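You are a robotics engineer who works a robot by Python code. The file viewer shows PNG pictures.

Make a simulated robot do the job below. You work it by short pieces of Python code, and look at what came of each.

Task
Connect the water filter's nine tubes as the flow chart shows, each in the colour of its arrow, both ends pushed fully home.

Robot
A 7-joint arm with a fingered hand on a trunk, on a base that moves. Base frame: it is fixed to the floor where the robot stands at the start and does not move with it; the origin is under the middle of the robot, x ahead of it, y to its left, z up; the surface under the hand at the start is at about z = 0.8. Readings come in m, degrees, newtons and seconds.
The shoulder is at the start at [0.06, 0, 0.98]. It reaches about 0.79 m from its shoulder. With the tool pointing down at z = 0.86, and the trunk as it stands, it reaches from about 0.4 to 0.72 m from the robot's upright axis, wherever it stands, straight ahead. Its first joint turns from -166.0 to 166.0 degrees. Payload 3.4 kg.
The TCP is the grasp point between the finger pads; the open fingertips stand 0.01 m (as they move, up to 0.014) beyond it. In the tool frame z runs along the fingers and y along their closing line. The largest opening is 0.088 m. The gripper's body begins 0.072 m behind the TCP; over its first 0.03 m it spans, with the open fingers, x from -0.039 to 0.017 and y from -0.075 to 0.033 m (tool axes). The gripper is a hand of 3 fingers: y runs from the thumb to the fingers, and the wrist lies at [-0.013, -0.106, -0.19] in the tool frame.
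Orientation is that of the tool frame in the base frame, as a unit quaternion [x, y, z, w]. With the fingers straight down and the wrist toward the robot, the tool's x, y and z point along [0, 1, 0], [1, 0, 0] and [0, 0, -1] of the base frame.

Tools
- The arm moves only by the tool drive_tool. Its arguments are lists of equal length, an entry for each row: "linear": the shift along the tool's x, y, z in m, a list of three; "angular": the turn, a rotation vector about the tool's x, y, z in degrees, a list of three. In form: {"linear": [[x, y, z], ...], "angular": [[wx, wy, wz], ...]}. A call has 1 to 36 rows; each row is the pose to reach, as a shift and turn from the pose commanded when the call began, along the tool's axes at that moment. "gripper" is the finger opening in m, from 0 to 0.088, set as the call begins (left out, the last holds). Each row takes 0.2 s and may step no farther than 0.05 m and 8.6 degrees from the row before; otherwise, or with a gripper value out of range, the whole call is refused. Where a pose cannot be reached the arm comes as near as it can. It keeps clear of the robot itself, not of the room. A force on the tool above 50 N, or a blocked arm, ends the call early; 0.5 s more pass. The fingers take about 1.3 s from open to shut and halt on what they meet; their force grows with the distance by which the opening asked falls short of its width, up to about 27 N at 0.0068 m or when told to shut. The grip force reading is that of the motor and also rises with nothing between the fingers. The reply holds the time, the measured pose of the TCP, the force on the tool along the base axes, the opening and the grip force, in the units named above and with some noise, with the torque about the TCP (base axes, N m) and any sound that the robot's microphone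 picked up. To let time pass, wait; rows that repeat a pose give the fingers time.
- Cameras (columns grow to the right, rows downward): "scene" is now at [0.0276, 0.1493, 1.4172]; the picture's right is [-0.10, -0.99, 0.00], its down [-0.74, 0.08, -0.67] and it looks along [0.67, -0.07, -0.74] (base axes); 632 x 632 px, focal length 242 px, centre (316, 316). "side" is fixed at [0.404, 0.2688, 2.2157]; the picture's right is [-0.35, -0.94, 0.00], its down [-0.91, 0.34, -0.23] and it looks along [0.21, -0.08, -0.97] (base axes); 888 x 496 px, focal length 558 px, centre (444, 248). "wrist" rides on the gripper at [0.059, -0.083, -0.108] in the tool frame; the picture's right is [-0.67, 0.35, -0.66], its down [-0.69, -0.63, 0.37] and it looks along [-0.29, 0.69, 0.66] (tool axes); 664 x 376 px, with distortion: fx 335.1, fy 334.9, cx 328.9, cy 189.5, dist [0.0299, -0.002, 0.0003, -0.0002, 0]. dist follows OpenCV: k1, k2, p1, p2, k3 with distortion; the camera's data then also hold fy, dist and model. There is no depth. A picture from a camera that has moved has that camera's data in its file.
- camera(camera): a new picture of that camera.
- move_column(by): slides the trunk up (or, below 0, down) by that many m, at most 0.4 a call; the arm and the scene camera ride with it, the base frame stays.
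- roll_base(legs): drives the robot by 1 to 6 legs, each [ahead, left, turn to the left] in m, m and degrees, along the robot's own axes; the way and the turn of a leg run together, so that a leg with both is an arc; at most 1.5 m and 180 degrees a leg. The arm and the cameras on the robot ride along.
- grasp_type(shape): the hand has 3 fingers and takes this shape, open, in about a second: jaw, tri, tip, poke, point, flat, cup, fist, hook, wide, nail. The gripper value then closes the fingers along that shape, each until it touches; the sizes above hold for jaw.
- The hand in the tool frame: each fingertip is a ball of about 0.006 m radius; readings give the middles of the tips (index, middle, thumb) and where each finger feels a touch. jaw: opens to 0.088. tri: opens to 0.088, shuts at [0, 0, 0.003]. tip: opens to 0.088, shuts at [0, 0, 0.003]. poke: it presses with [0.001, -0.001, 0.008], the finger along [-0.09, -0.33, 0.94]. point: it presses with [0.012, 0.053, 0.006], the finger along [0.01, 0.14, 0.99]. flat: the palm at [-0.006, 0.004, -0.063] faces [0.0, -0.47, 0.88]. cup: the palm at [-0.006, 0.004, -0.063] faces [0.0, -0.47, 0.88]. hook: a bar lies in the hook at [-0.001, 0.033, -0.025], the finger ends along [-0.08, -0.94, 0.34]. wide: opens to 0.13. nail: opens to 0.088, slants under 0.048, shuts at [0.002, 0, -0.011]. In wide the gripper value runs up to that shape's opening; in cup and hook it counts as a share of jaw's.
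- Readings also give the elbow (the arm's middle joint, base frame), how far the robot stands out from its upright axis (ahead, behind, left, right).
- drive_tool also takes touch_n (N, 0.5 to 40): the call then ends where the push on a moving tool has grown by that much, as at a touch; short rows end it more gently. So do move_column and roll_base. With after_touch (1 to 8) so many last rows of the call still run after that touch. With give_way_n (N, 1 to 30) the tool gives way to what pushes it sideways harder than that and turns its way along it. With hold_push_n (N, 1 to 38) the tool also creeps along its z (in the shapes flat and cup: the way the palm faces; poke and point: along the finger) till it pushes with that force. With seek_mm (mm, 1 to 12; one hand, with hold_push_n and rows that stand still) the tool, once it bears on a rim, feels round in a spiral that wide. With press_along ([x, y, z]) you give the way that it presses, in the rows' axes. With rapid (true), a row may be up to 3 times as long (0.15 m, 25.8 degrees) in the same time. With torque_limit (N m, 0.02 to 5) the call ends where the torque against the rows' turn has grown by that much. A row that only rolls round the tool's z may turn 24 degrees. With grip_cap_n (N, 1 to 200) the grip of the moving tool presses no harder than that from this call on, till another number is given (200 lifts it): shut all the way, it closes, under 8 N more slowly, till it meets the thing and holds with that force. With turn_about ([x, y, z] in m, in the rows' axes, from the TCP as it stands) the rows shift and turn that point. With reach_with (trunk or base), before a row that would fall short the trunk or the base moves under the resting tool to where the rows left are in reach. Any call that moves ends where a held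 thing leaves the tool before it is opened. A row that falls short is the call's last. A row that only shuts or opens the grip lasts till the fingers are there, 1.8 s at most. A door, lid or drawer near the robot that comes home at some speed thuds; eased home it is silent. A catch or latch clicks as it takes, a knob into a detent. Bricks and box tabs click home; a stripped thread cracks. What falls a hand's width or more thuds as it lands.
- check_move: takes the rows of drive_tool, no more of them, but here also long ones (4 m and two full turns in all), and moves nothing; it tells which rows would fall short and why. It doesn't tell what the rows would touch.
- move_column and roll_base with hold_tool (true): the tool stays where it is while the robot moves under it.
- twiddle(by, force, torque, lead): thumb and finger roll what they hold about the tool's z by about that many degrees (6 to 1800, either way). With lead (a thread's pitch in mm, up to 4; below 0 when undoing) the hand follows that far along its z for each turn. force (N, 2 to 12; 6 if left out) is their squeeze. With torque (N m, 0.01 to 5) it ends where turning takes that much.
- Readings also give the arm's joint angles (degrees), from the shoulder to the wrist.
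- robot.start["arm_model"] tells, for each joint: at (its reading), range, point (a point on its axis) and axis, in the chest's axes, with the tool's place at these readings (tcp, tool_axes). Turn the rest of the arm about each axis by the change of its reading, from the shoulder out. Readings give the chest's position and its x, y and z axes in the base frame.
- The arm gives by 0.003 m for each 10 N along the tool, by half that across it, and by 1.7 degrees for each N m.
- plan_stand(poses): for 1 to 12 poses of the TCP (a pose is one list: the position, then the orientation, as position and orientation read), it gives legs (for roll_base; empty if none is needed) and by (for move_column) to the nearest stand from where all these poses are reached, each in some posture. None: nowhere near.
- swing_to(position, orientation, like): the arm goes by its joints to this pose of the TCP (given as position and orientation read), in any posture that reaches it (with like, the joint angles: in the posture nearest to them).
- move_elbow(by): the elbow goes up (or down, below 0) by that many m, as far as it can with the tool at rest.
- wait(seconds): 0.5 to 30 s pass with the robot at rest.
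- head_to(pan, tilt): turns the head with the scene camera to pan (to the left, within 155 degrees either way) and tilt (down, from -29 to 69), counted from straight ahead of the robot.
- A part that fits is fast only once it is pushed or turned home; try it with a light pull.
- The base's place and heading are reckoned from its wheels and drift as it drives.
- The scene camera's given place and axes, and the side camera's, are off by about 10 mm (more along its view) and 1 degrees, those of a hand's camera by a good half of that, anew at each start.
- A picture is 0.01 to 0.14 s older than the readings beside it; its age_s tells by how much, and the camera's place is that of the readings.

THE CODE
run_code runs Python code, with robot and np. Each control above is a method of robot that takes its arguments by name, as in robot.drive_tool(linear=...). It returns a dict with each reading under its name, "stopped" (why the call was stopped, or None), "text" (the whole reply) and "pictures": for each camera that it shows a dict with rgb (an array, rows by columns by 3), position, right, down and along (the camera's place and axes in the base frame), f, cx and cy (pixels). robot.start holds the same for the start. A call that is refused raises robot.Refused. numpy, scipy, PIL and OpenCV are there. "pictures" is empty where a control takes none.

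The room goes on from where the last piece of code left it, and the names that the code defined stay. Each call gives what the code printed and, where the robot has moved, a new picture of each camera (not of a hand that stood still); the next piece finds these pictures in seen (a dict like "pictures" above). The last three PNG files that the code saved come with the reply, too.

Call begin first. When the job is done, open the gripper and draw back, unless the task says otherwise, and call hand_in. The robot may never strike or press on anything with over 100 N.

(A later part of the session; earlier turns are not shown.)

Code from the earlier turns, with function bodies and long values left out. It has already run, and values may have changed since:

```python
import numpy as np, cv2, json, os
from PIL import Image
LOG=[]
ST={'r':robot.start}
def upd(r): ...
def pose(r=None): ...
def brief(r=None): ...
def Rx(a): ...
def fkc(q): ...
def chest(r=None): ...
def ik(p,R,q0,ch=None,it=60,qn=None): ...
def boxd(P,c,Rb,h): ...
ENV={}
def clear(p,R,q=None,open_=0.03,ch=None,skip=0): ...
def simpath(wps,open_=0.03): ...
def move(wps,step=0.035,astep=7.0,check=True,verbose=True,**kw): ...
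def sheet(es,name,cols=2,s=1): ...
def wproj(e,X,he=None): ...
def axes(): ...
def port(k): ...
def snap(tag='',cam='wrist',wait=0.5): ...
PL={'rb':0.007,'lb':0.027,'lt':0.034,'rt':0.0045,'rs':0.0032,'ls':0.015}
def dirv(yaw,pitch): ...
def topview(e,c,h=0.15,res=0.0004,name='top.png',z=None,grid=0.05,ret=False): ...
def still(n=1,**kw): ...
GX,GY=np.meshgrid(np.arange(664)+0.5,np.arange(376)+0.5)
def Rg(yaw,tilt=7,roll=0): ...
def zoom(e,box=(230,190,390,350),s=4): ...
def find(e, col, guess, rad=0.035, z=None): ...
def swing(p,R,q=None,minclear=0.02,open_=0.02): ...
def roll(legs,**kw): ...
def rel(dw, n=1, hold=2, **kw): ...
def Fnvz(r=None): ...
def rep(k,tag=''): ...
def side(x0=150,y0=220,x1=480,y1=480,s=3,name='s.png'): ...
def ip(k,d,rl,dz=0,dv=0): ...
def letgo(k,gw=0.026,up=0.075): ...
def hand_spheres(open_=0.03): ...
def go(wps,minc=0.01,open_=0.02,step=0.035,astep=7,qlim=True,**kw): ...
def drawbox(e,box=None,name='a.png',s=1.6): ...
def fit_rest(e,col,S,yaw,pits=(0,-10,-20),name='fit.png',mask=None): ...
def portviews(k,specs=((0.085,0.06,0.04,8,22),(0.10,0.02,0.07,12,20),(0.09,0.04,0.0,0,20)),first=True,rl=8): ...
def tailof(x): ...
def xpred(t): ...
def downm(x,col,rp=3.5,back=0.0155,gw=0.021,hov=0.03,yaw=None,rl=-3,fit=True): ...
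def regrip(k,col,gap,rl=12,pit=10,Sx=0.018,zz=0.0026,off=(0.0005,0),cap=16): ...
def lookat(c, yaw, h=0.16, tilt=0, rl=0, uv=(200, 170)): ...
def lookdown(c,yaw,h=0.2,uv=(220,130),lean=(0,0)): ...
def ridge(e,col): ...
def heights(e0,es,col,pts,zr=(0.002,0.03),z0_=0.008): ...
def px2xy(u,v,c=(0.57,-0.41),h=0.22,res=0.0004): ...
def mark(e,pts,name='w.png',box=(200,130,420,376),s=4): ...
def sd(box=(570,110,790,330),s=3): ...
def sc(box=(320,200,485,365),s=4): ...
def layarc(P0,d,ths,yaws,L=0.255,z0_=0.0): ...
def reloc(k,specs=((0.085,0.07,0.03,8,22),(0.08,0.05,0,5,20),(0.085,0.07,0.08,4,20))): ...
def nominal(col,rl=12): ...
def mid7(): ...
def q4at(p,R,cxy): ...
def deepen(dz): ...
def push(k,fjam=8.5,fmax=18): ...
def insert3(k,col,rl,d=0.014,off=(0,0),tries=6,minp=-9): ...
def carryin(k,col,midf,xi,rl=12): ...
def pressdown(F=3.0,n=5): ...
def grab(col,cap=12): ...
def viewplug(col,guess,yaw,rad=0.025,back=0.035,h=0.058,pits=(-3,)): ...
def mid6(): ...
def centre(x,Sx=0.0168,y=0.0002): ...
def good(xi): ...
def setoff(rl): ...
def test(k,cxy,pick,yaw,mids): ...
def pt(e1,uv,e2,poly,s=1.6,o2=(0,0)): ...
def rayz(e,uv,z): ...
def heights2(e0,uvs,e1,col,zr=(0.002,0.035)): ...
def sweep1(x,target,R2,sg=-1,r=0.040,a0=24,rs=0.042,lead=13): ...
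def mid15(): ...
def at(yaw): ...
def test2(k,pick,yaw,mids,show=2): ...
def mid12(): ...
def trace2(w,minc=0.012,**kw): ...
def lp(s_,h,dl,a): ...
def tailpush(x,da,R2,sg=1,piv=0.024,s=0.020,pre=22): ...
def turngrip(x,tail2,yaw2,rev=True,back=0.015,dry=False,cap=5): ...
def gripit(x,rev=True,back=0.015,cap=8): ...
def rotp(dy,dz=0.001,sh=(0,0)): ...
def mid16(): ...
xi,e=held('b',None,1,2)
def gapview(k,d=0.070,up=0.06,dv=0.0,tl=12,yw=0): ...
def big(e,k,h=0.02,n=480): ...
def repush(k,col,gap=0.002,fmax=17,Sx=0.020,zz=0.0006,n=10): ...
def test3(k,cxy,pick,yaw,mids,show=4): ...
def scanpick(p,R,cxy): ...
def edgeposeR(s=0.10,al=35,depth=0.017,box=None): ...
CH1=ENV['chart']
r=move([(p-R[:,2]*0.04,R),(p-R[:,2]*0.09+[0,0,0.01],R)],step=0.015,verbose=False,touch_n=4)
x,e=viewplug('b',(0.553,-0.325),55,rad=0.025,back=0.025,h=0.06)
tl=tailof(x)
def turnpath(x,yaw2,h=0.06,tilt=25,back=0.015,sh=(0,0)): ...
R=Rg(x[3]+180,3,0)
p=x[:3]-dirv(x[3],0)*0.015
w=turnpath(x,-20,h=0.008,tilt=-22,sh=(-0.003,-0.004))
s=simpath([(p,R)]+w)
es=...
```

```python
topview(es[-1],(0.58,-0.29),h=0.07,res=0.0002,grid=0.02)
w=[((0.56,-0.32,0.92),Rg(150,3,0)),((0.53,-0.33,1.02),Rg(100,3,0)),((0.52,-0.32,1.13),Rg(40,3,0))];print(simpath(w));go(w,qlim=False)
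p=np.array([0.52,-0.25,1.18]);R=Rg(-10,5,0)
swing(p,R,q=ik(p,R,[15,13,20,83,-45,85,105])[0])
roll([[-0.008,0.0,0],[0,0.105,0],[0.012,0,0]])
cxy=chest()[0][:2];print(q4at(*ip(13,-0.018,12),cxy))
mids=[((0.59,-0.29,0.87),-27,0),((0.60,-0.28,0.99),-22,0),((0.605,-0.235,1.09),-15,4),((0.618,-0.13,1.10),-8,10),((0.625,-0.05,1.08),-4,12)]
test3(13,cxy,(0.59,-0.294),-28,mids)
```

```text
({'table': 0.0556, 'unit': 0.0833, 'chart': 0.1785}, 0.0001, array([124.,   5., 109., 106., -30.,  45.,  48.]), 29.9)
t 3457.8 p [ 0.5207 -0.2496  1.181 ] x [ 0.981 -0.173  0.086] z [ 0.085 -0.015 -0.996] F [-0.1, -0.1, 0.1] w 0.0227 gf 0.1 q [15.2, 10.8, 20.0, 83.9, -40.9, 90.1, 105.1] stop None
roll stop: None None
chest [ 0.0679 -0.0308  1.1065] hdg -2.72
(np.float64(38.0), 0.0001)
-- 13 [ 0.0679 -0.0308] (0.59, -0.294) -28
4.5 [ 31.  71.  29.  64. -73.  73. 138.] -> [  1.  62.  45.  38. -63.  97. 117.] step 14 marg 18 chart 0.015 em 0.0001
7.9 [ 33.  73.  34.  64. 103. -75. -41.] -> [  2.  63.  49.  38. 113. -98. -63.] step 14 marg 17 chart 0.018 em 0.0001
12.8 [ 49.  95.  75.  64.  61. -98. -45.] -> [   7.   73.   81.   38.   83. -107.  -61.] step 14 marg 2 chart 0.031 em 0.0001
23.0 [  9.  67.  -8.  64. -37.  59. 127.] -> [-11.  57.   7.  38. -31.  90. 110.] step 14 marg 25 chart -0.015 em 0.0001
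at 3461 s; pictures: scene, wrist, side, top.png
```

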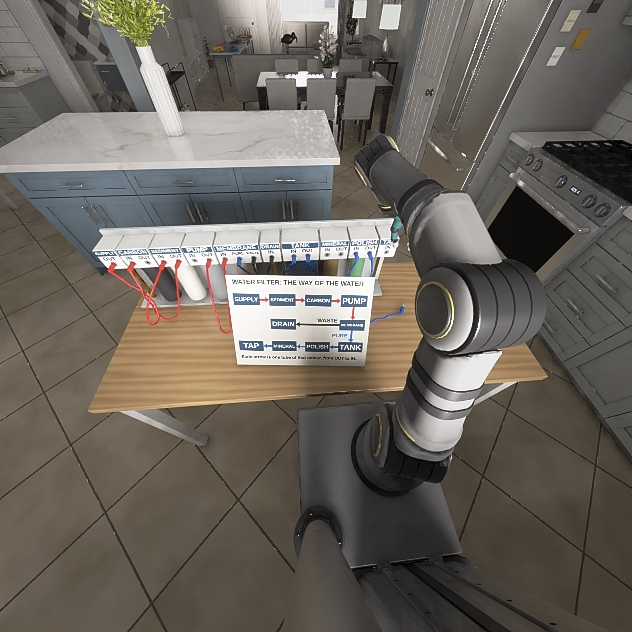

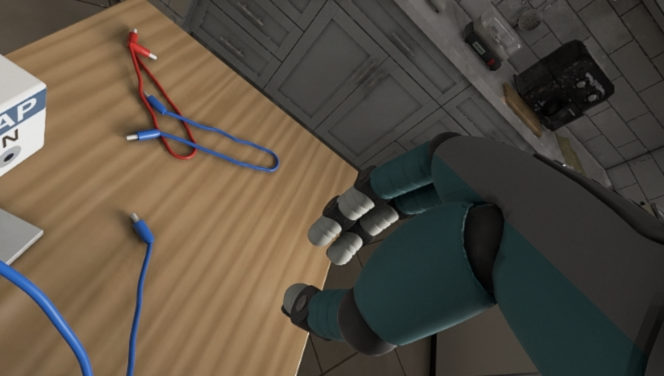

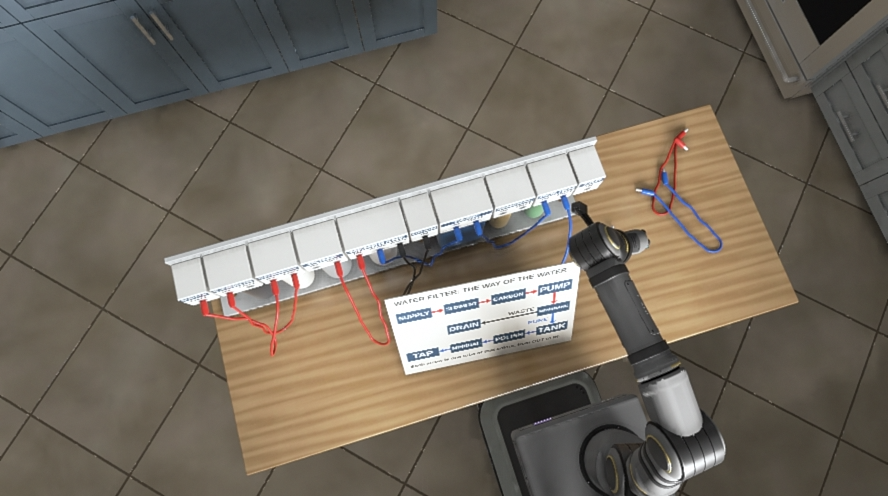

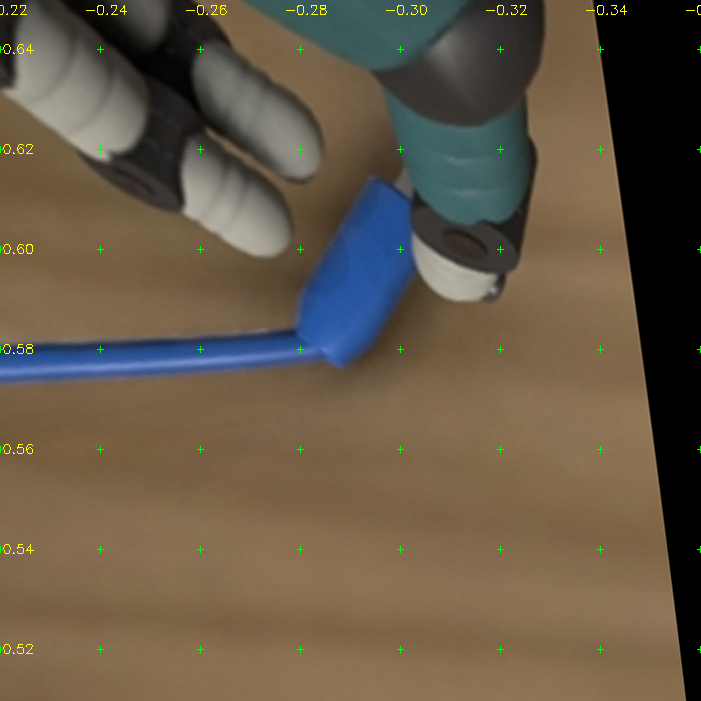

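```python
go([((0.56,-0.05,1.17),Rg(0,12,5))],qlim=False)
reloc(13,specs=((0.085,0.07,0.02,8,22),(0.08,0.07,-0.04,5,20),(0.085,0.07,0.05,4,20)))
nominal('b');brief()
def mid13(): return [((0.593,-0.293,0.87),Rg(-28,4,0)),((0.595,-0.285,0.99),Rg(-24,4,0)),((0.603,-0.24,1.09),Rg(-16,4,4)),((0.618,-0.13,1.10),Rg(-8,4,10)),((0.627,-0.045,1.08),Rg(-4,4,12)),ip(13,0.04,12,0.012,-0.004)]
print(simpath(mid13()[::-1]+[(np.array([0.595,-0.292,0.81]),Rg(-28,5.5,-1.5))]))
```

```text
ports seen [13, 14, 17]
shift mm/deg [ 0.45 -1.29 -0.09 -0.  ] sd [0.22 0.32 0.45 0.02] rms px 0.03
ports seen [13, 14, 17]
shift mm/deg [ 0.79 -1.37  0.31  0.  ] sd [0.21 0.31 0.48 0.02] rms px 0.12
[13, 14, 17]
[13, 14, 17]
[13, 14]
reloc 3 views shift [-1.15  0.71  0.42  0.07] sd [0.53 0.5  0.44 0.07] px 0.06 last dv [ 0.1  0.  -0. ]
[ 0.     -0.0019  0.0003] [0.7048 0.0004 1.022 ] -3.45092147488724
t 3470.0 p [0.6269 0.0531 1.0893] x [ 0.94  -0.043  0.339] z [ 0.341  0.13  -0.931] F [-0.6, 0.1, 0.0] w 0.0227 gf 0.1 q [-5.3, 28.3, 26.2, 78.9, -47.5, 78.2, 135.1] stop None
({'table': 0.0045, 'unit': -0.0114, 'chart': -0.0053}, 0.0, array([ 18.,  68.,   7.,  62., -52.,  64., 132.]), 28.9)
at 3470 s; pictures: scene, wrist, side, a.png
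```

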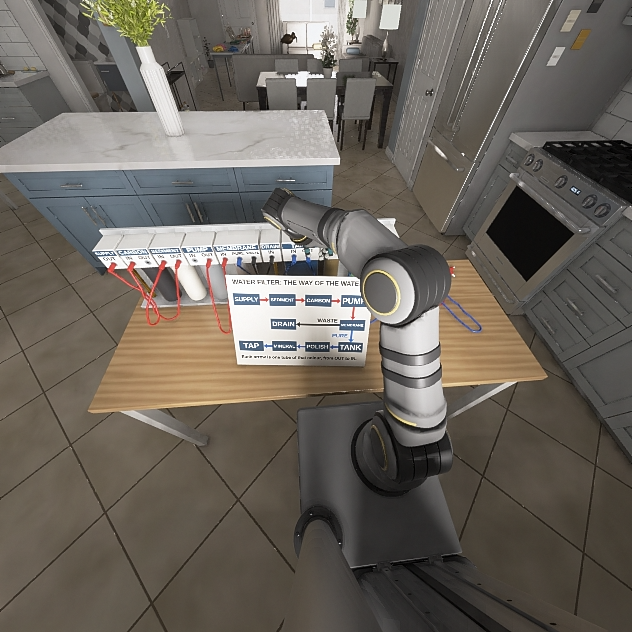

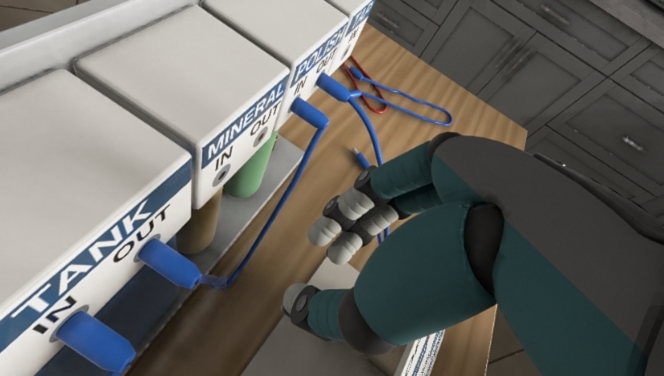

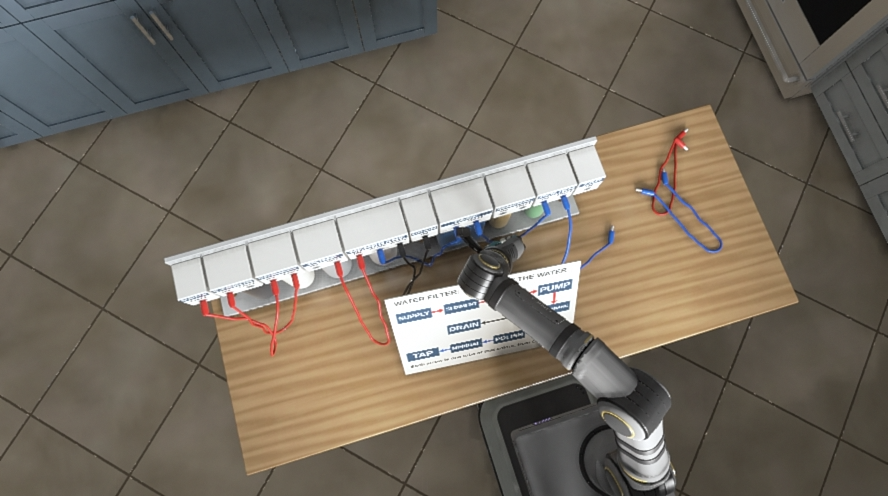

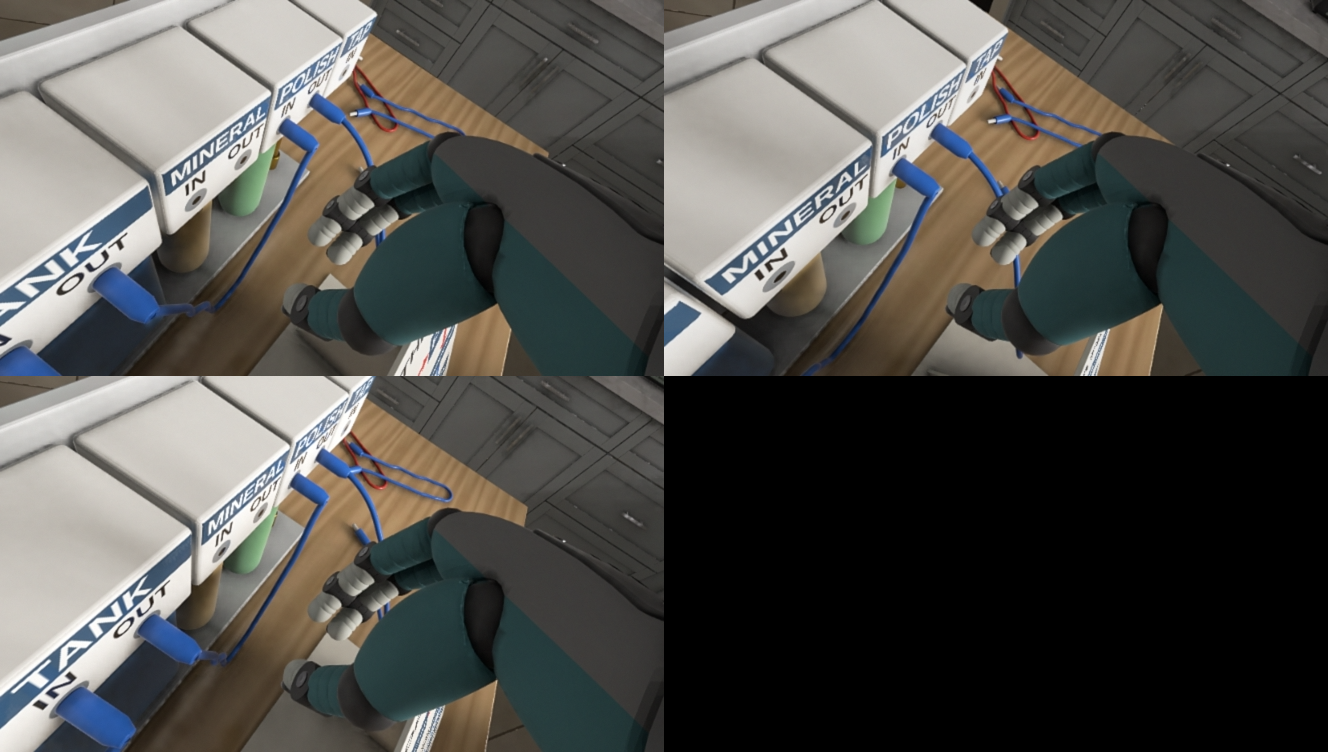

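```python
C,rad=hand_spheres(0.02);print(len(C))
p=np.array([0.595,-0.292,0.81]);R=Rg(-28,5.5,0)@Rx(-1.5)
P=p+C@R.T;dd=boxd(P,*ENV['unit'])-rad
for i in np.argsort(dd)[:6]: print(C[i].round(3),rad[i],P[i].round(3),dd[i].round(4))
cc,cRm,chs=ENV['unit'];print(cc,cRm,chs,cc-cRm[:,0]*chs[0]-cRm[:,1]*chs[1],port(17))
e=LOG[-2];print(wproj(e,port(17)))
for s in (20,35,50):
    q,er=ik(p,R,[25+0.3*s,70,s,60,-45-s,70,138]);print(q.round(0),clear(p,R,q,0.02),[ (chest()[0]+chest()[1]@a).round(3).tolist() for a in fkc(q)[2][3:]])
```

```text
19
[ 0.059 -0.083 -0.112] 0.024 [ 0.678 -0.239  0.925] -0.0115
[-0.013 -0.106 -0.19 ] 0.06 [ 0.62  -0.18   0.995] 0.014
[ 0.035 -0.078 -0.125] 0.015 [ 0.654 -0.231  0.936] 0.0223
[-0.013 -0.085 -0.162] 0.048 [ 0.612 -0.2    0.968] 0.0327
[-0.013 -0.064 -0.134] 0.045 [ 0.604 -0.22   0.94 ] 0.0423
[-0.011 -0.045 -0.1  ] 0.031 [ 0.599 -0.24   0.907] 0.06
[0.764  0.2336 0.935 ] [[ 0.9982  0.0602  0.    ]
 [-0.0602  0.9982 -0.    ]
 [-0.      0.      1.    ]] [0.045 0.478 0.137] [ 0.6903 -0.2409  0.935 ] [ 0.6928 -0.1988  1.022 ]
[308.6542  94.12  ]
[ 26.  70.  22.  62. -66.  70. 136.] {'table': 0.0046, 'unit': -0.0115, 'chart': 0.0075} [[0.359, -0.146, 1.164], [0.455, -0.168, 1.126], [0.62, -0.18, 0.995], [0.604, -0.221, 0.94]]
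[ 33.  74.  34.  62. -78.  76. 138.] {'table': 0.0046, 'unit': -0.0115, 'chart': 0.0149} [[0.35, -0.167, 1.152], [0.447, -0.186, 1.116], [0.62, -0.18, 0.995], [0.604, -0.221, 0.94]]
[ 38.  79.  47.  62. -89.  82. 139.] {'table': 0.0046, 'unit': -0.0115, 'chart': 0.0215} [[0.341, -0.186, 1.135], [0.439, -0.202, 1.102], [0.62, -0.18, 0.995], [0.604, -0.221, 0.94]]
at 3470 s; pictures: none, as the robot has not moved
```

```python
UNIT0=ENV['unit'];cc,cRm,chs=UNIT0
ENV['unit']=(np.r_[cc[:2],1.031],cRm,np.array([chs[0],chs[1],0.041]))
ENV['low']=(np.r_[cc[:2]+cRm[:2,0]*0.008+cRm[:2,1]*0.035,0.895],cRm,np.array([0.037,0.443,0.095]))
def mid13(): return [((0.585,-0.302,0.835),Rg(-28,5,0)),((0.565,-0.318,0.87),Rg(-29,4,0)),((0.565,-0.312,0.99),Rg(-28,4,0)),((0.595,-0.25,1.095),Rg(-18,4,4)),((0.618,-0.13,1.10),Rg(-8,4,10)),((0.627,-0.045,1.08),Rg(-4,4,12)),ip(13,0.04,12,0.012,-0.004)]
r=upd(robot.move_elbow(by=-0.045));print(r['joint angles'],r['elbow'])
W=mid13()[::-1]
print(simpath(W+[(np.array([0.595,-0.292,0.81]),Rg(-28,5.5,-1.5))]))
def trace3(w,minc=0.008):
    for a in w:
        s=simpath([a]);assert min(s[0].values())>minc and s[1]<0.002,s
        r=move([a],verbose=False,step=0.04);print(np.array(a[0]).round(3),r['joint angles'],clear(*pose(),np.array(r['joint angles'])),'t',r['time'])
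trace3(W[:4])
```

```text
[20.2, 46.9, 72.9, 78.9, -77.0, 96.2, 144.6] [0.3217, -0.0841, 1.2795]
({'table': 0.0045, 'unit': 0.014, 'chart': 0.0225, 'low': 0.0311}, 0.0, array([ 39.,  79.,  49.,  63., -91.,  83., 139.]), 13.2)
[ 0.632 -0.     1.038] [22.2, 56.0, 70.4, 68.8, -72.8, 99.9, 131.7] {'table': 0.228, 'unit': 0.0616, 'chart': 0.0456, 'low': 0.0871} t 3472.7
[ 0.627 -0.045  1.08 ] [27.7, 51.1, 71.2, 66.5, -70.6, 102.0, 123.1] {'table': 0.2737, 'unit': 0.0635, 'chart': 0.0571, 'low': 0.1154} t 3473.7
[ 0.618 -0.13   1.1  ] [37.0, 50.6, 72.3, 65.3, -73.4, 102.2, 116.3] {'table': 0.2888, 'unit': 0.0663, 'chart': 0.0732, 'low': 0.1266} t 3474.8
[ 0.595 -0.25   1.095] [46.8, 49.5, 67.0, 65.4, -76.0, 100.4, 114.0] {'table': 0.2858, 'unit': 0.0863, 'chart': 0.1265, 'low': 0.1543} t 3477.0
at 3477 s; pictures: scene, wrist, side
```

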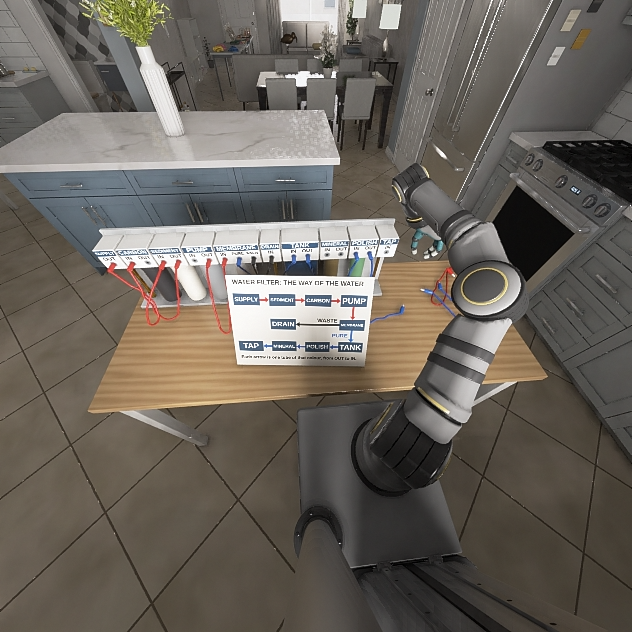

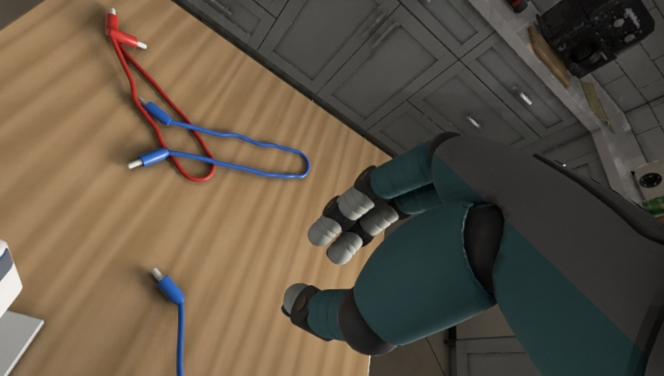

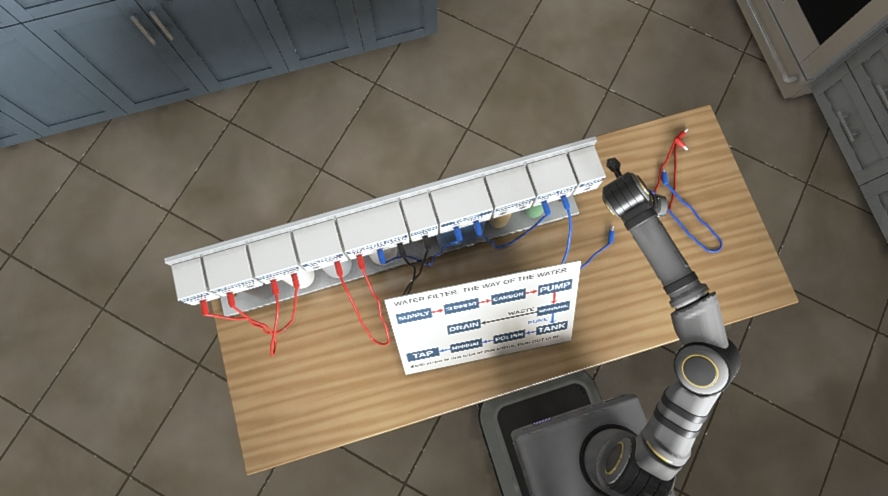

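```python
r=upd(robot.move_elbow(by=0.02));print(r['joint angles'],r['elbow'])
go([W[2]],qlim=False);o0=port(13).copy()
portviews(13,specs=((0.085,0.07,0.02,8,22),(0.08,0.07,-0.04,5,20),(0.085,0.07,0.05,4,20)));print(port(13)-o0,ST['r']['joint angles'])
nominal('b');W=mid13()[::-1]
trace3(W[1:6])
e=snap();b=find(e,'b',(0.61,-0.30),rad=0.02);print(b);x=fit_rest(e,'b',b[1:3],b[3],pits=(-3,),mask=GX<352)
```

```text
[42.6, 44.1, 55.5, 65.2, -67.0, 95.6, 112.1] [0.2849, -0.1549, 1.2761]
ports seen [13, 14, 17]
shift mm/deg [-0.2   0.35 -0.51 -0.  ] sd [0.21 0.31 0.47 0.02] rms px 0.08
[13, 14, 17]
[13, 14, 17]
[13, 14]
reloc 3 views shift [-0.15 -0.17 -0.01 -0.02] sd [0.46 0.41 0.36 0.07] px 0.06 last dv [0.7 0.3 0. ]
[-0.0003  0.0002 -0.0004] [15.9, 38.2, 61.3, 80.1, -66.5, 89.6, 142.6]
[ 0.627 -0.045  1.08 ] [24.6, 44.7, 59.3, 68.1, -60.7, 95.5, 121.0] {'table': 0.2694, 'unit': 0.0631, 'chart': 0.0563, 'low': 0.1124} t 3486.5
[ 0.618 -0.13   1.1  ] [32.5, 42.7, 57.8, 65.9, -61.5, 96.1, 114.3] {'table': 0.2903, 'unit': 0.0684, 'chart': 0.072, 'low': 0.1292} t 3488.1
[ 0.595 -0.25   1.095] [41.4, 42.8, 52.5, 64.8, -64.4, 94.5, 110.8] {'table': 0.29, 'unit': 0.0871, 'chart': 0.1283, 'low': 0.1573} t 3489.4
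[ 0.565 -0.312  0.99 ] [45.2, 50.7, 46.3, 72.8, -70.7, 87.5, 125.1] {'table': 0.1835, 'unit': 0.0309, 'chart': 0.0946, 'low': 0.1326} t 3490.8
[ 0.565 -0.318  0.87 ] [41.9, 64.1, 39.5, 71.3, -76.7, 78.3, 133.4] {'table': 0.0647, 'unit': 0.0242, 'chart': 0.0455, 'low': 0.0792} t 3492.0
(1.631962776184082, np.float64(0.6135), np.float64(-0.2945), -30)
  [  0.6138  -0.2947   0.8071 -31.5532  -1.5557] -> [  0.6141  -0.2944   0.8081 -30.9943   1.943 ] res 0.34 w 0.94 c 18.0 low 0.4
in hand S [ 23.8 -44.3  64. ] yaw 2.3 pitch 2.1
at 3493 s; pictures: scene, wrist, side, a.png, fit.png
```

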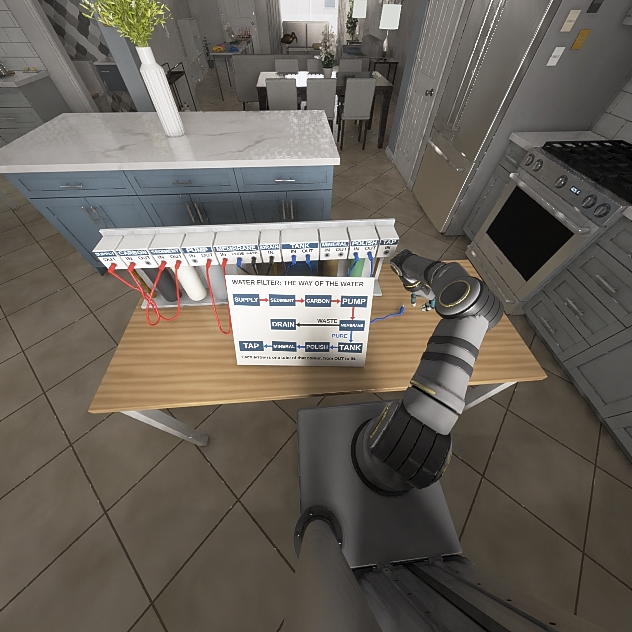

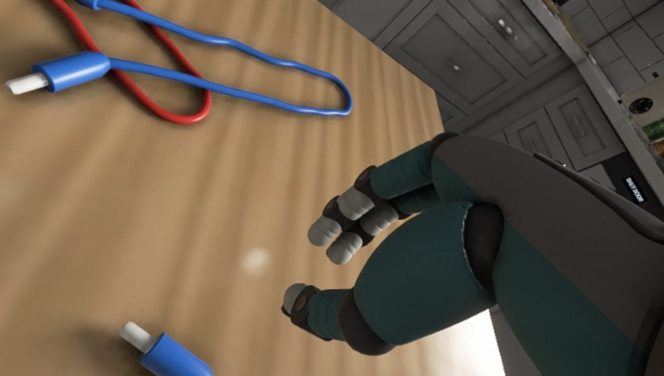

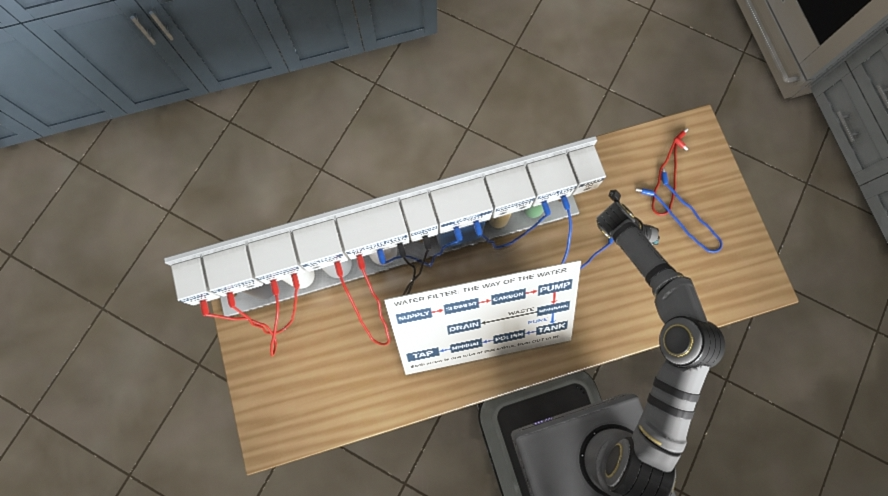

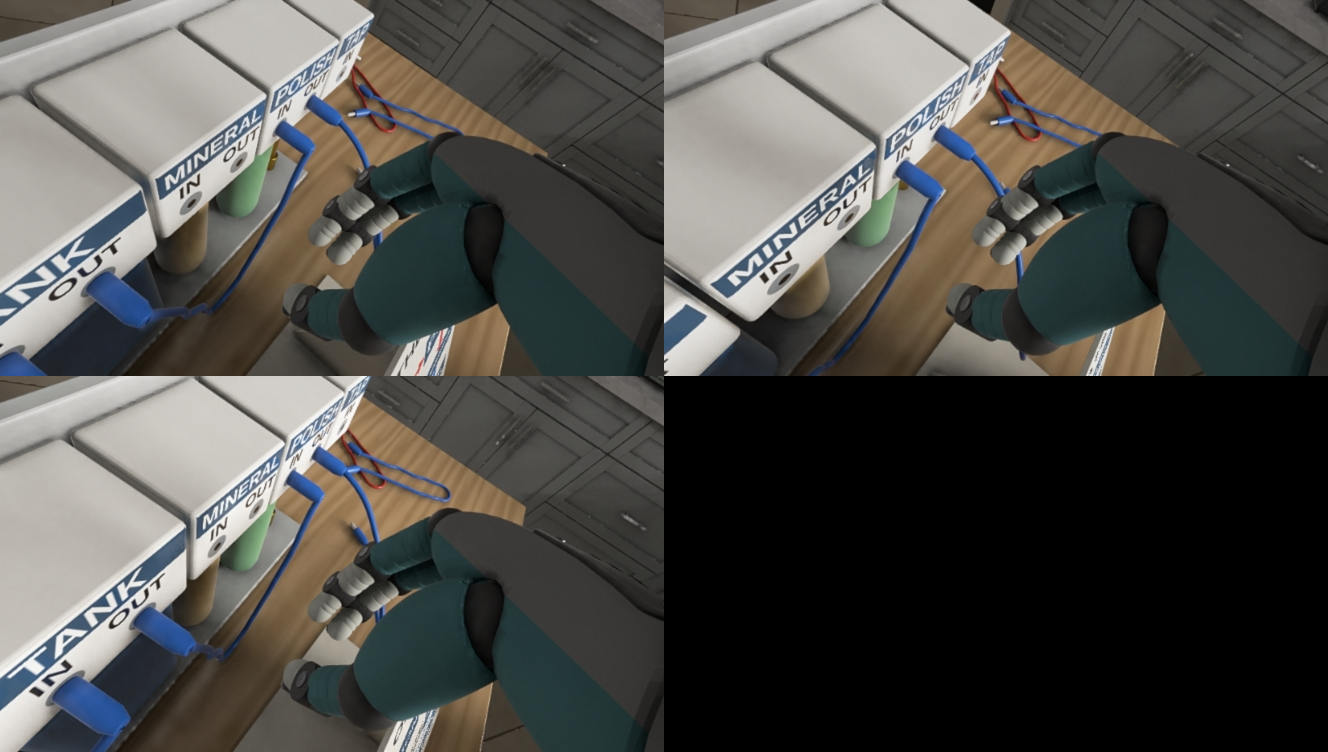

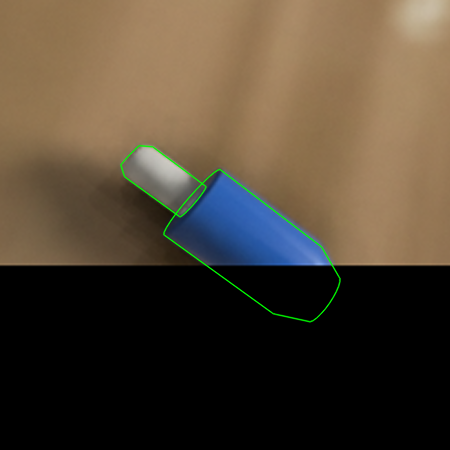

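```python
w=[((0.572,-0.308,0.84),Rg(-30,5,0)),((0.590,-0.284,0.834),Rg(-31,5.5,-1.5))];s=simpath(w+[((0.60,-0.286,0.81),Rg(-31,5.5,-1.5))]);print(s)
r=move(w,step=0.012,touch_n=4)
e=snap();x=fit_rest(e,'b',x[:2],x[3],pits=(-1,),mask=GX<352);print(clear(*pose(),np.array(ST['r']['joint angles'])))
side(520,140,700,300,4)
```

```text
({'table': 0.0045, 'unit': -0.0194, 'chart': 0.0091, 'low': 0.02}, 0.0, array([ 31.,  77.,  37.,  57., -79.,  80., 138.]), 32.2)
t 3495.6 p [ 0.5884 -0.2845  0.8352] x [ 0.854 -0.512  0.094] z [ 0.072 -0.063 -0.995] F [0.0, 0.3, 0.0] w 0.0227 gf 0.1 q [35.0, 71.0, 38.6, 65.2, -77.9, 80.3, 139.9] stop None
  [  0.6141  -0.2948   0.8063 -26.0404   8.9425] -> [  0.6147  -0.2941   0.8076 -31.0894   1.6521] res 0.14 w 0.86 c 12.0 low -0.0
in hand S [24.4 -5.9 29.9] yaw 0.1 pitch 3.7
{'table': 0.0295, 'unit': -0.0075, 'chart': 0.0109, 'low': 0.0372}
at 3496 s; pictures: scene, wrist, side, fit.png, s.png
```

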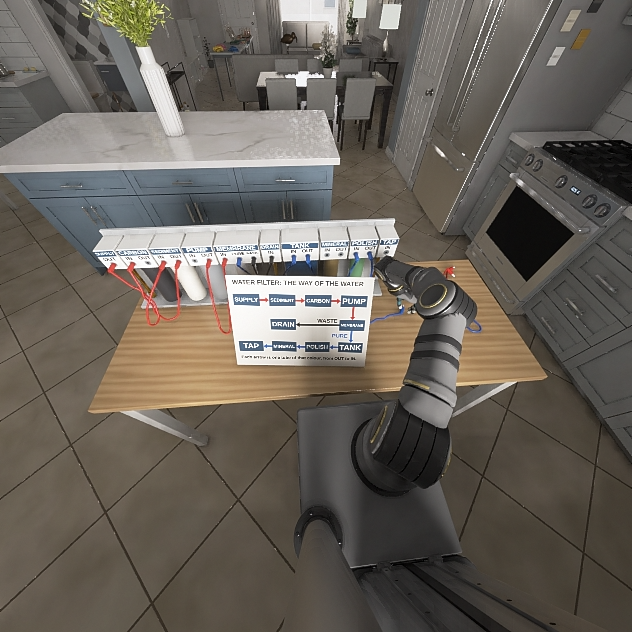

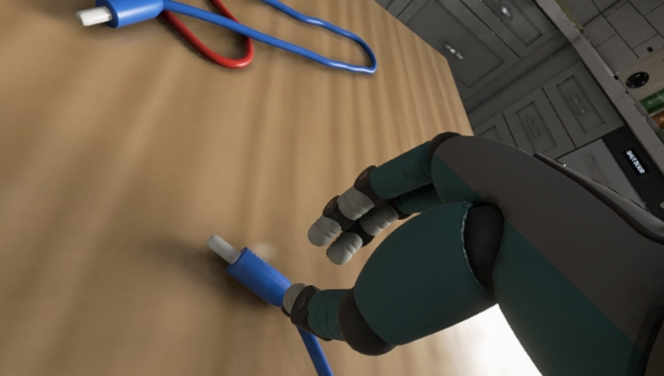

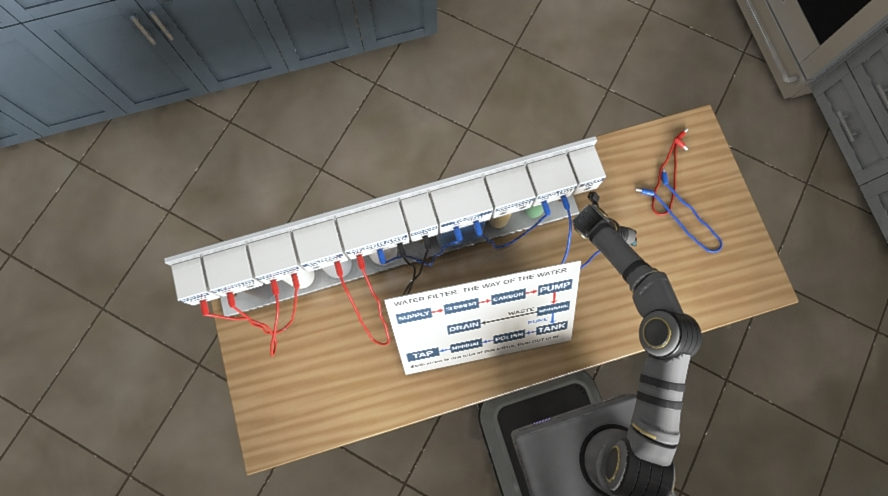

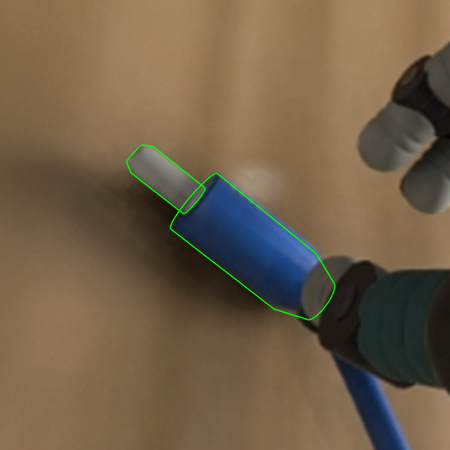

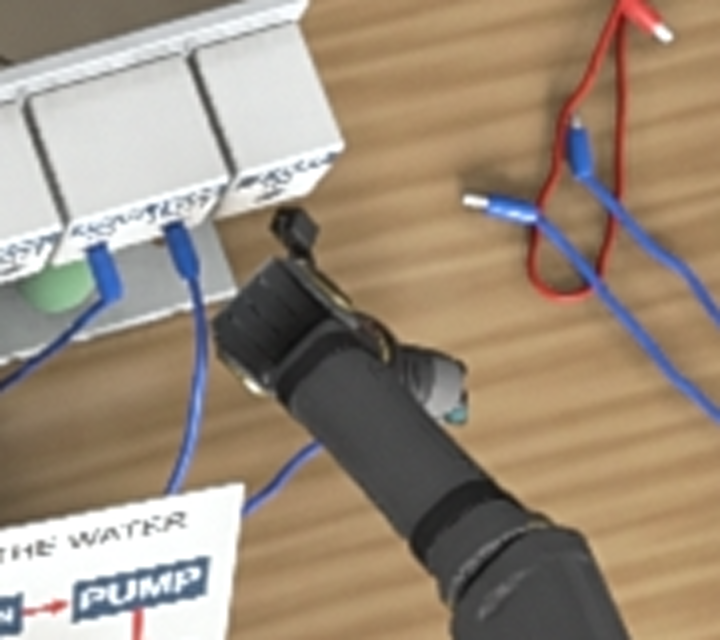

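```python
for p,R in (pose(),(np.array([0.60,-0.286,0.81]),Rg(-31,5.5,-1.5))):
    P=p+C@R.T;dd=boxd(P,*ENV['unit'])-rad
    for i in np.argsort(dd)[:3]: print(C[i].round(3),rad[i],P[i].round(3),dd[i].round(4))
    q,er=ik(p,R,np.array(ST['r']['joint angles']));pts=chest()[0]+fkc(q)[2]@chest()[1].T;print(pts[3:].round(3),(boxd(pts[3:],*ENV['unit'])).round(3))
print(ENV['unit'])
```

```text
[ 0.059 -0.083 -0.112] 0.024 [ 0.674 -0.236  0.951] -0.0075
[-0.013 -0.106 -0.19 ] 0.06 [ 0.618 -0.175  1.021] 0.0154
[ 0.035 -0.078 -0.125] 0.015 [ 0.65  -0.227  0.961] 0.026
[[ 0.342 -0.172  1.167]
 [ 0.441 -0.189  1.134]
 [ 0.619 -0.175  1.021]
 [ 0.601 -0.215  0.966]] [0.364 0.259 0.075 0.09 ]
[ 0.059 -0.083 -0.112] 0.024 [ 0.685 -0.237  0.925] -0.0194
[-0.013 -0.106 -0.19 ] 0.06 [ 0.63  -0.175  0.995] 0.0033
[ 0.035 -0.078 -0.125] 0.015 [ 0.661 -0.228  0.936] 0.0141
[[ 0.353 -0.163  1.139]
 [ 0.452 -0.183  1.107]
 [ 0.631 -0.175  0.995]
 [ 0.613 -0.215  0.94 ]] [0.347 0.244 0.063 0.079]
(array([0.7637, 0.2337, 0.935 ]), array([[ 0.9982,  0.0605,  0.    ],
       [-0.0605,  0.9982, -0.    ],
       [-0.    ,  0.    ,  1.    ]]), array([0.045, 0.478, 0.137]))
at 3496 s; pictures: none, as the robot has not moved
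```

```python
def slimunit():
    cc,cRm,chs=ENV['unit'];ENV['unit']=(np.r_[cc[:2],1.031],cRm,np.array([chs[0],chs[1],0.041]))
slimunit()
x=downm(x,'b',rp=5.5,rl=-1.5,gw=0.020,back=0.0162,hov=0.02); centre(x); pressdown(3.0); xi=grab('b');print(xi,good(xi));brief()
if good(xi):
    def mid13(): return [((0.585,-0.298,0.832),Rg(-31,5,0)),((0.565,-0.316,0.87),Rg(-30,4,0)),((0.565,-0.312,0.99),Rg(-28,4,0)),((0.595,-0.25,1.095),Rg(-18,4,4)),((0.618,-0.13,1.10),Rg(-8,4,10)),((0.627,-0.045,1.08),Rg(-4,4,12)),ip(13,0.04,12,0.012,-0.004)]
    carryin(13,'b',mid13,xi)
```

```text
Traceback (most recent call last):
  File "code521", line 4, in <module>
    x=downm(x,'b',rp=5.5,rl=-1.5,gw=0.020,back=0.0162,hov=0.02); centre(x); pressdown(3.0); xi=grab('b');print(xi,good(xi));brief()
  File "code364", line 6, in downm
    w=[(p2+[0,0,hov],R2),(p2+[0,0,0.005],R2)];s=simpath(w,gw);assert s[1]<0.002 and min(s[0].values())>0.002,s
                                                                     ^^^^^^^^^^^^^^^^^^^^^^^^^^^^^^^^^^^^^^^
AssertionError: ({'table': 0.0094, 'unit': 0.002, 'chart': 0.0099, 'low': 0.0194}, 0.0, array([ 32.,  77.,  38.,  57., -79.,  80., 138.]), 33.7)
at 3496 s; pictures: none, as the robot has not moved
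```

```python
cc,cRm,chs=ENV['unit'];ENV['unit']=(cc+cRm[:,0]*0.005,cRm,chs)
x=downm(x,'b',rp=5.5,rl=-1.5,gw=0.020,back=0.0162,hov=0.02); centre(x); pressdown(3.0); xi=grab('b');print(xi,good(xi));brief()
def mid13(): return [((0.585,-0.298,0.832),Rg(-31,5,0)),((0.565,-0.316,0.87),Rg(-30,4,0)),((0.565,-0.312,0.99),Rg(-28,4,0)),((0.595,-0.25,1.095),Rg(-18,4,4)),((0.618,-0.13,1.10),Rg(-8,4,10)),((0.627,-0.045,1.08),Rg(-4,4,12)),ip(13,0.04,12,0.012,-0.004)]
if good(xi): carryin(13,'b',mid13,xi)
```

```text
down z 0.8114 q [31.0, 76.8, 36.5, 57.1, -78.3, 79.8, 138.6] touch [None, [-0.012, 0.014, 0.0101], [-0.0039, -0.0187, 0.0095]]
  [  0.6139  -0.295    0.807  -18.5417  13.0319] -> [  0.6144  -0.294    0.8081 -28.6939   2.4485] res 0.11 w 0.82 c 12.2 low 0.1
in hand S [16.4 -0.1  4.6] yaw -2.3 pitch 3.2
pressed 5.7 z 0.8114 [None, [-0.0129, 0.0151, 0.0101], [-0.0038, -0.0195, 0.0096]]
press [1.29, 0.73, 5.17] [[0.0058, 0.006, 0.0024], [-0.01, 0.006, 0.0054], [-0.0003, -0.0088, 0.0039]]
  ih tip [32.3 -2.9  4.7] yaw -4.0 pitch 2.6 z0 3.3 Sx 17.3 ty -4.8 y0 -0.5 zt 3.1 res 0.21 w 0.85
z0 3.30
[ 0.0173 -0.0019  0.0041 -4.049   2.5676] True
t 3509.2 p [ 0.5998 -0.2849  0.8138] x [ 0.853 -0.511  0.1  ] z [ 0.069 -0.079 -0.994] F [0.1, -0.1, 0.4] w 0.0081 gf 8.4 q [31.2, 76.1, 36.4, 57.8, -78.0, 79.8, 138.7] stop None
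3514.0 [15.4, 51.3, 55.8, 62.9, -61.0, 97.8, 127.7] [[0.0049, 0.0064, 0.0038], [-0.0081, 0.0064, 0.0028], [-0.0003, -0.0076, 0.0025]] None
  t 3515.0 tip [32.9 -3.4  5.5] yaw -4.4 pitch 4.2 z0 3.0 Sx 18.0 res 0.18 w 0.95 rate 0.23
  t 3517.0 tip [32.7 -3.3  5.5] yaw -4.4 pitch 4.9 z0 2.7 Sx 17.8 res 0.19 w 0.98 rate 0.03
  try 0 off [0. 0.] t 3520.8 tip [4.6 0.9 0.5] F 2.2 stop
 tip [ 5.8 -0.4  1.9] F [-1.6  0.6 -0.2] gf 16.1 heard None tx [5.5, -8.6, -0.9] 
 tip [ 6.3 -0.1  1.7] F [-5.  -1.3 -0.6] gf 16.0 heard None tx [6.9, -8.3, -0.2] 
 tip [ 7.3 -0.5  1.2] F [-3.7 -1.3  0.2] gf 16.7 heard None tx [6.6, -7.7, -0.7] 
 tip [10.5 -0.1  1.9] F [-4.8 -0.3 -0.4] gf 15.6 heard None tx [4.3, -9.7, 0.4] 
 tip [10.3  1.2  1.3] F [-5.1 -0.4  0.1] gf 15.5 heard None tx [3.9, -8.5, 0.1] 
 tip [11.1  0.7  1.3] F [-7.9 -0.2  0.3] gf 15.8 heard None tx [4.0, -9.6, -1.0] 
 tip [11.8  0.1  1.7] F [-10.   -0.5   0.2] gf 15.9 heard None tx [4.7, -9.5, -1.0] 
 tip [13.3  0.9  2.6] F [-11.7  -0.7  -0.8] gf 15.5 heard None tx [4.1, -9.8, -2.1] 
 tip [16.7 -0.6  1.9] F [-11.5  -0.3  -1.9] gf 16.1 heard snap tx [6.7, -8.6, -0.9] 
snap
more tip [17.5  0.8  2. ] F [-10.7  -0.2  -0.9] gf 16.0 heard None tx [5.5, -9.9, -1.5] 
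pull tip [13.7  1.  -0.3] F [5.4 1.8 2.4] gf 15.8 heard None tx [4.8, -8.3, 0.9] 
done
at 3534 s; pictures: scene, wrist, side, fit.png, ih.png, a.png
```

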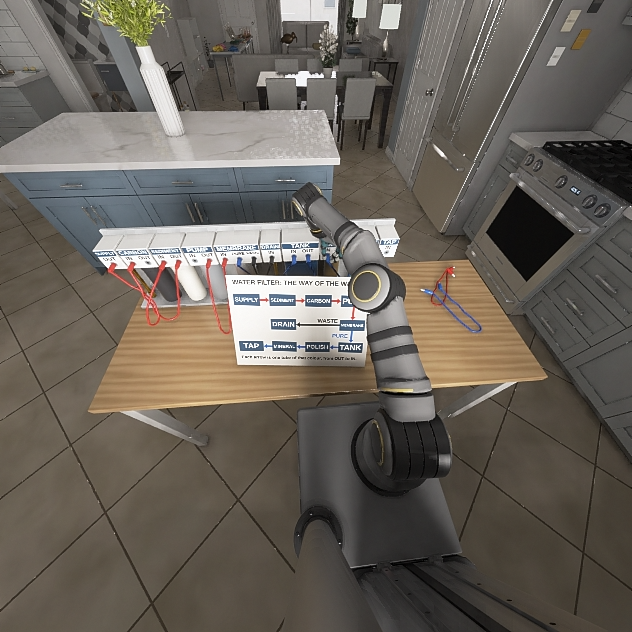

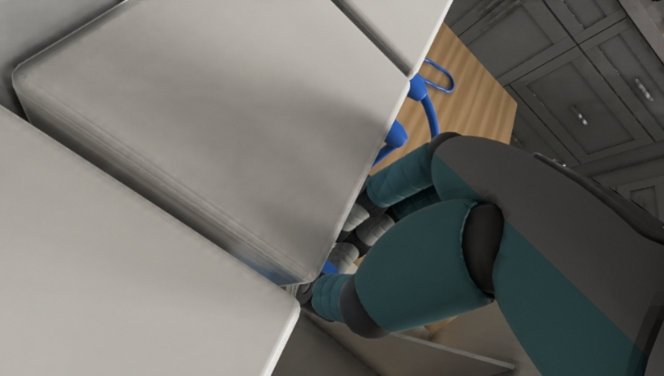

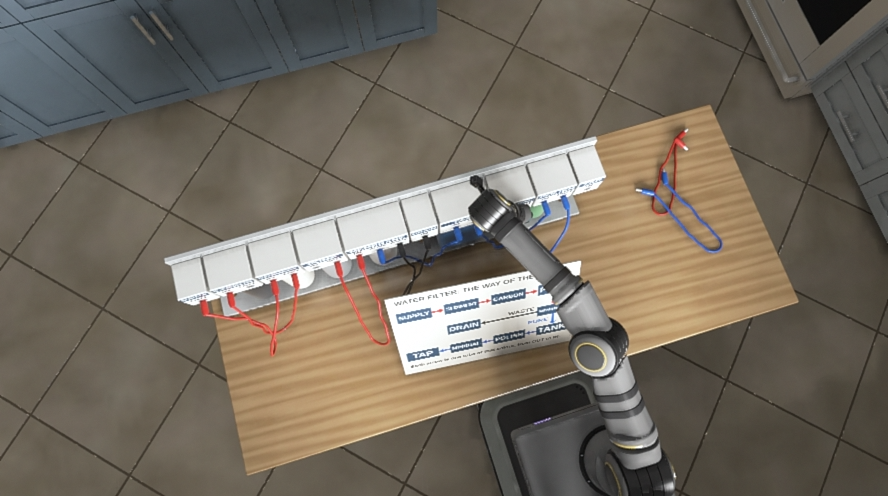

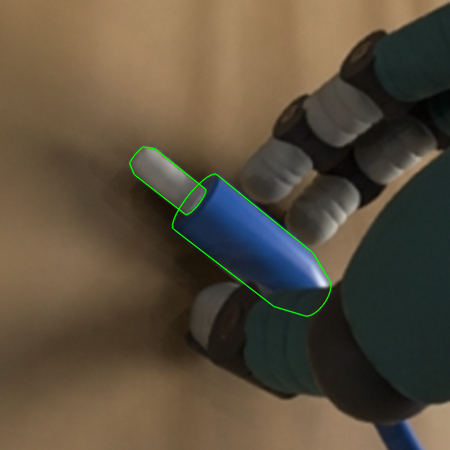

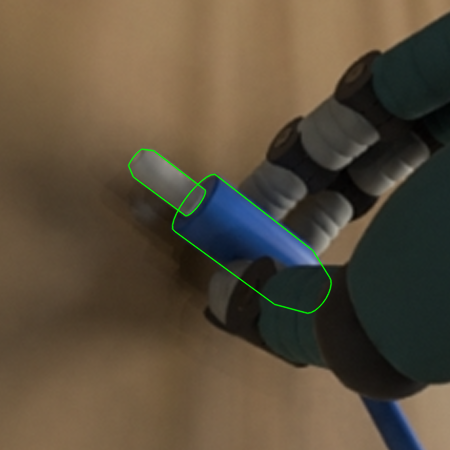

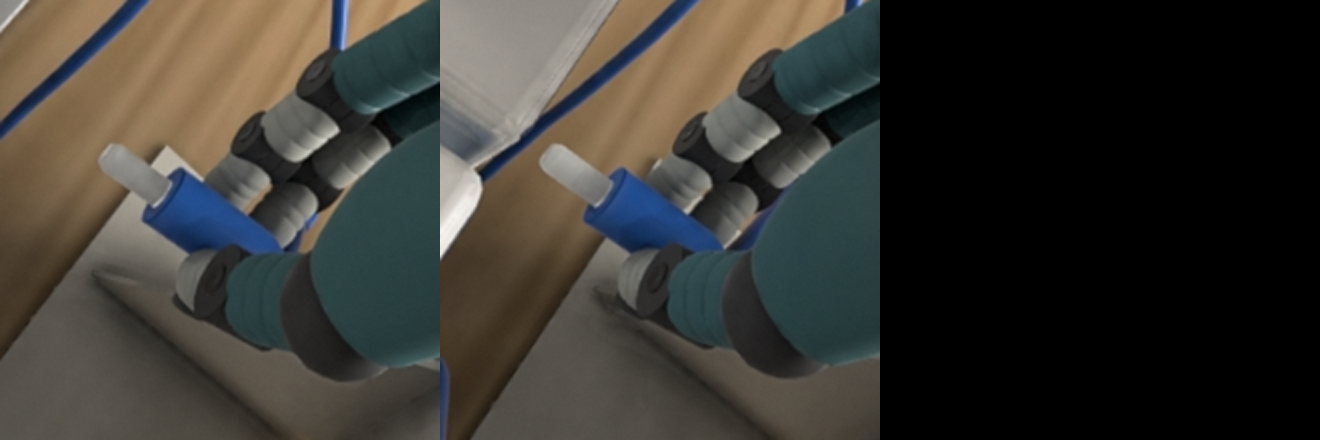

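```python
def home(k,fmax=15.5,n=9):
    N,V,Z=axes()
    for i in range(n):
        F=Fnvz();cor=V*np.clip(F[1]*0.0003,-0.0004,0.0004)+Z*np.clip(F[2]*0.0003,-0.0004,0.0004)
        r=rel(N*(0.002 if -F[0]<6 else 0.0012)+cor,1,2);rep(k);t=r.get('touch')
        if -Fnvz()[0]>fmax or not t or t[2] is None or r['finger_force']<8: break
    f=-Fnvz()[0];rel(-N*max(0,f-3)*0.0003,1,2);rep(k)
home(13);letgo(13,gw=0.022,up=0.05)
ims=[]
for k in (13,12,11):
    try: e=gapview(k,d=0.062,up=0.05,dv=0.03,tl=7);ims.append(big(e,k))
    except Exception as ex: print(k,ex)
Image.fromarray(np.hstack(ims)).save('a.png')
```

```text
tip [15.5 -1.   0.6] F [-0.6  0.7  0.1] gf 11.0 heard None tx [5.0, -7.8, -0.1] 
 tip [16.9  0.4  0.8] F [-3.9 -0.3 -0.7] gf 15.7 heard None tx [3.9, -9.6, -0.4] 
 tip [18.   1.5  1.7] F [-7.5 -0.5 -1.3] gf 16.3 heard None tx [2.9, -8.3, -1.8] 
 tip [17.4 -0.1  0.9] F [-10.3  -0.   -1.6] gf 15.7 heard None tx [2.4, -9.0, -2.5] 
 tip [17.8 -0.2  0.7] F [-12.    0.4  -1.2] gf 15.4 heard None tx [2.6, -8.3, -2.0] 
 tip [20.1 -0.   1.2] F [-14.8  -0.3  -1.6] gf 16.0 heard None tx [2.9, -10.0, -2.3] 
 tip [20.5  0.8  2. ] F [-17.1  -0.2  -0.2] gf 15.8 heard None tx [3.4, -10.1, -3.6] 
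 tip [18.8  0.7  0.2] F [-8.5  1.   3.1] gf 15.7 heard None tx [3.3, -9.4, -2.0] 
cam to face 0.0149
cam to face 0.014
UNSAFE ({'table': 0.2633, 'unit': 0.0536, 'chart': 0.0567, 'low': 0.0983}, 0.0037, array([-26.,  69.,  42.,  11., -70., 112., 118.]), 2.9)
11
at 3548 s; pictures: scene, wrist, side, a.png
```

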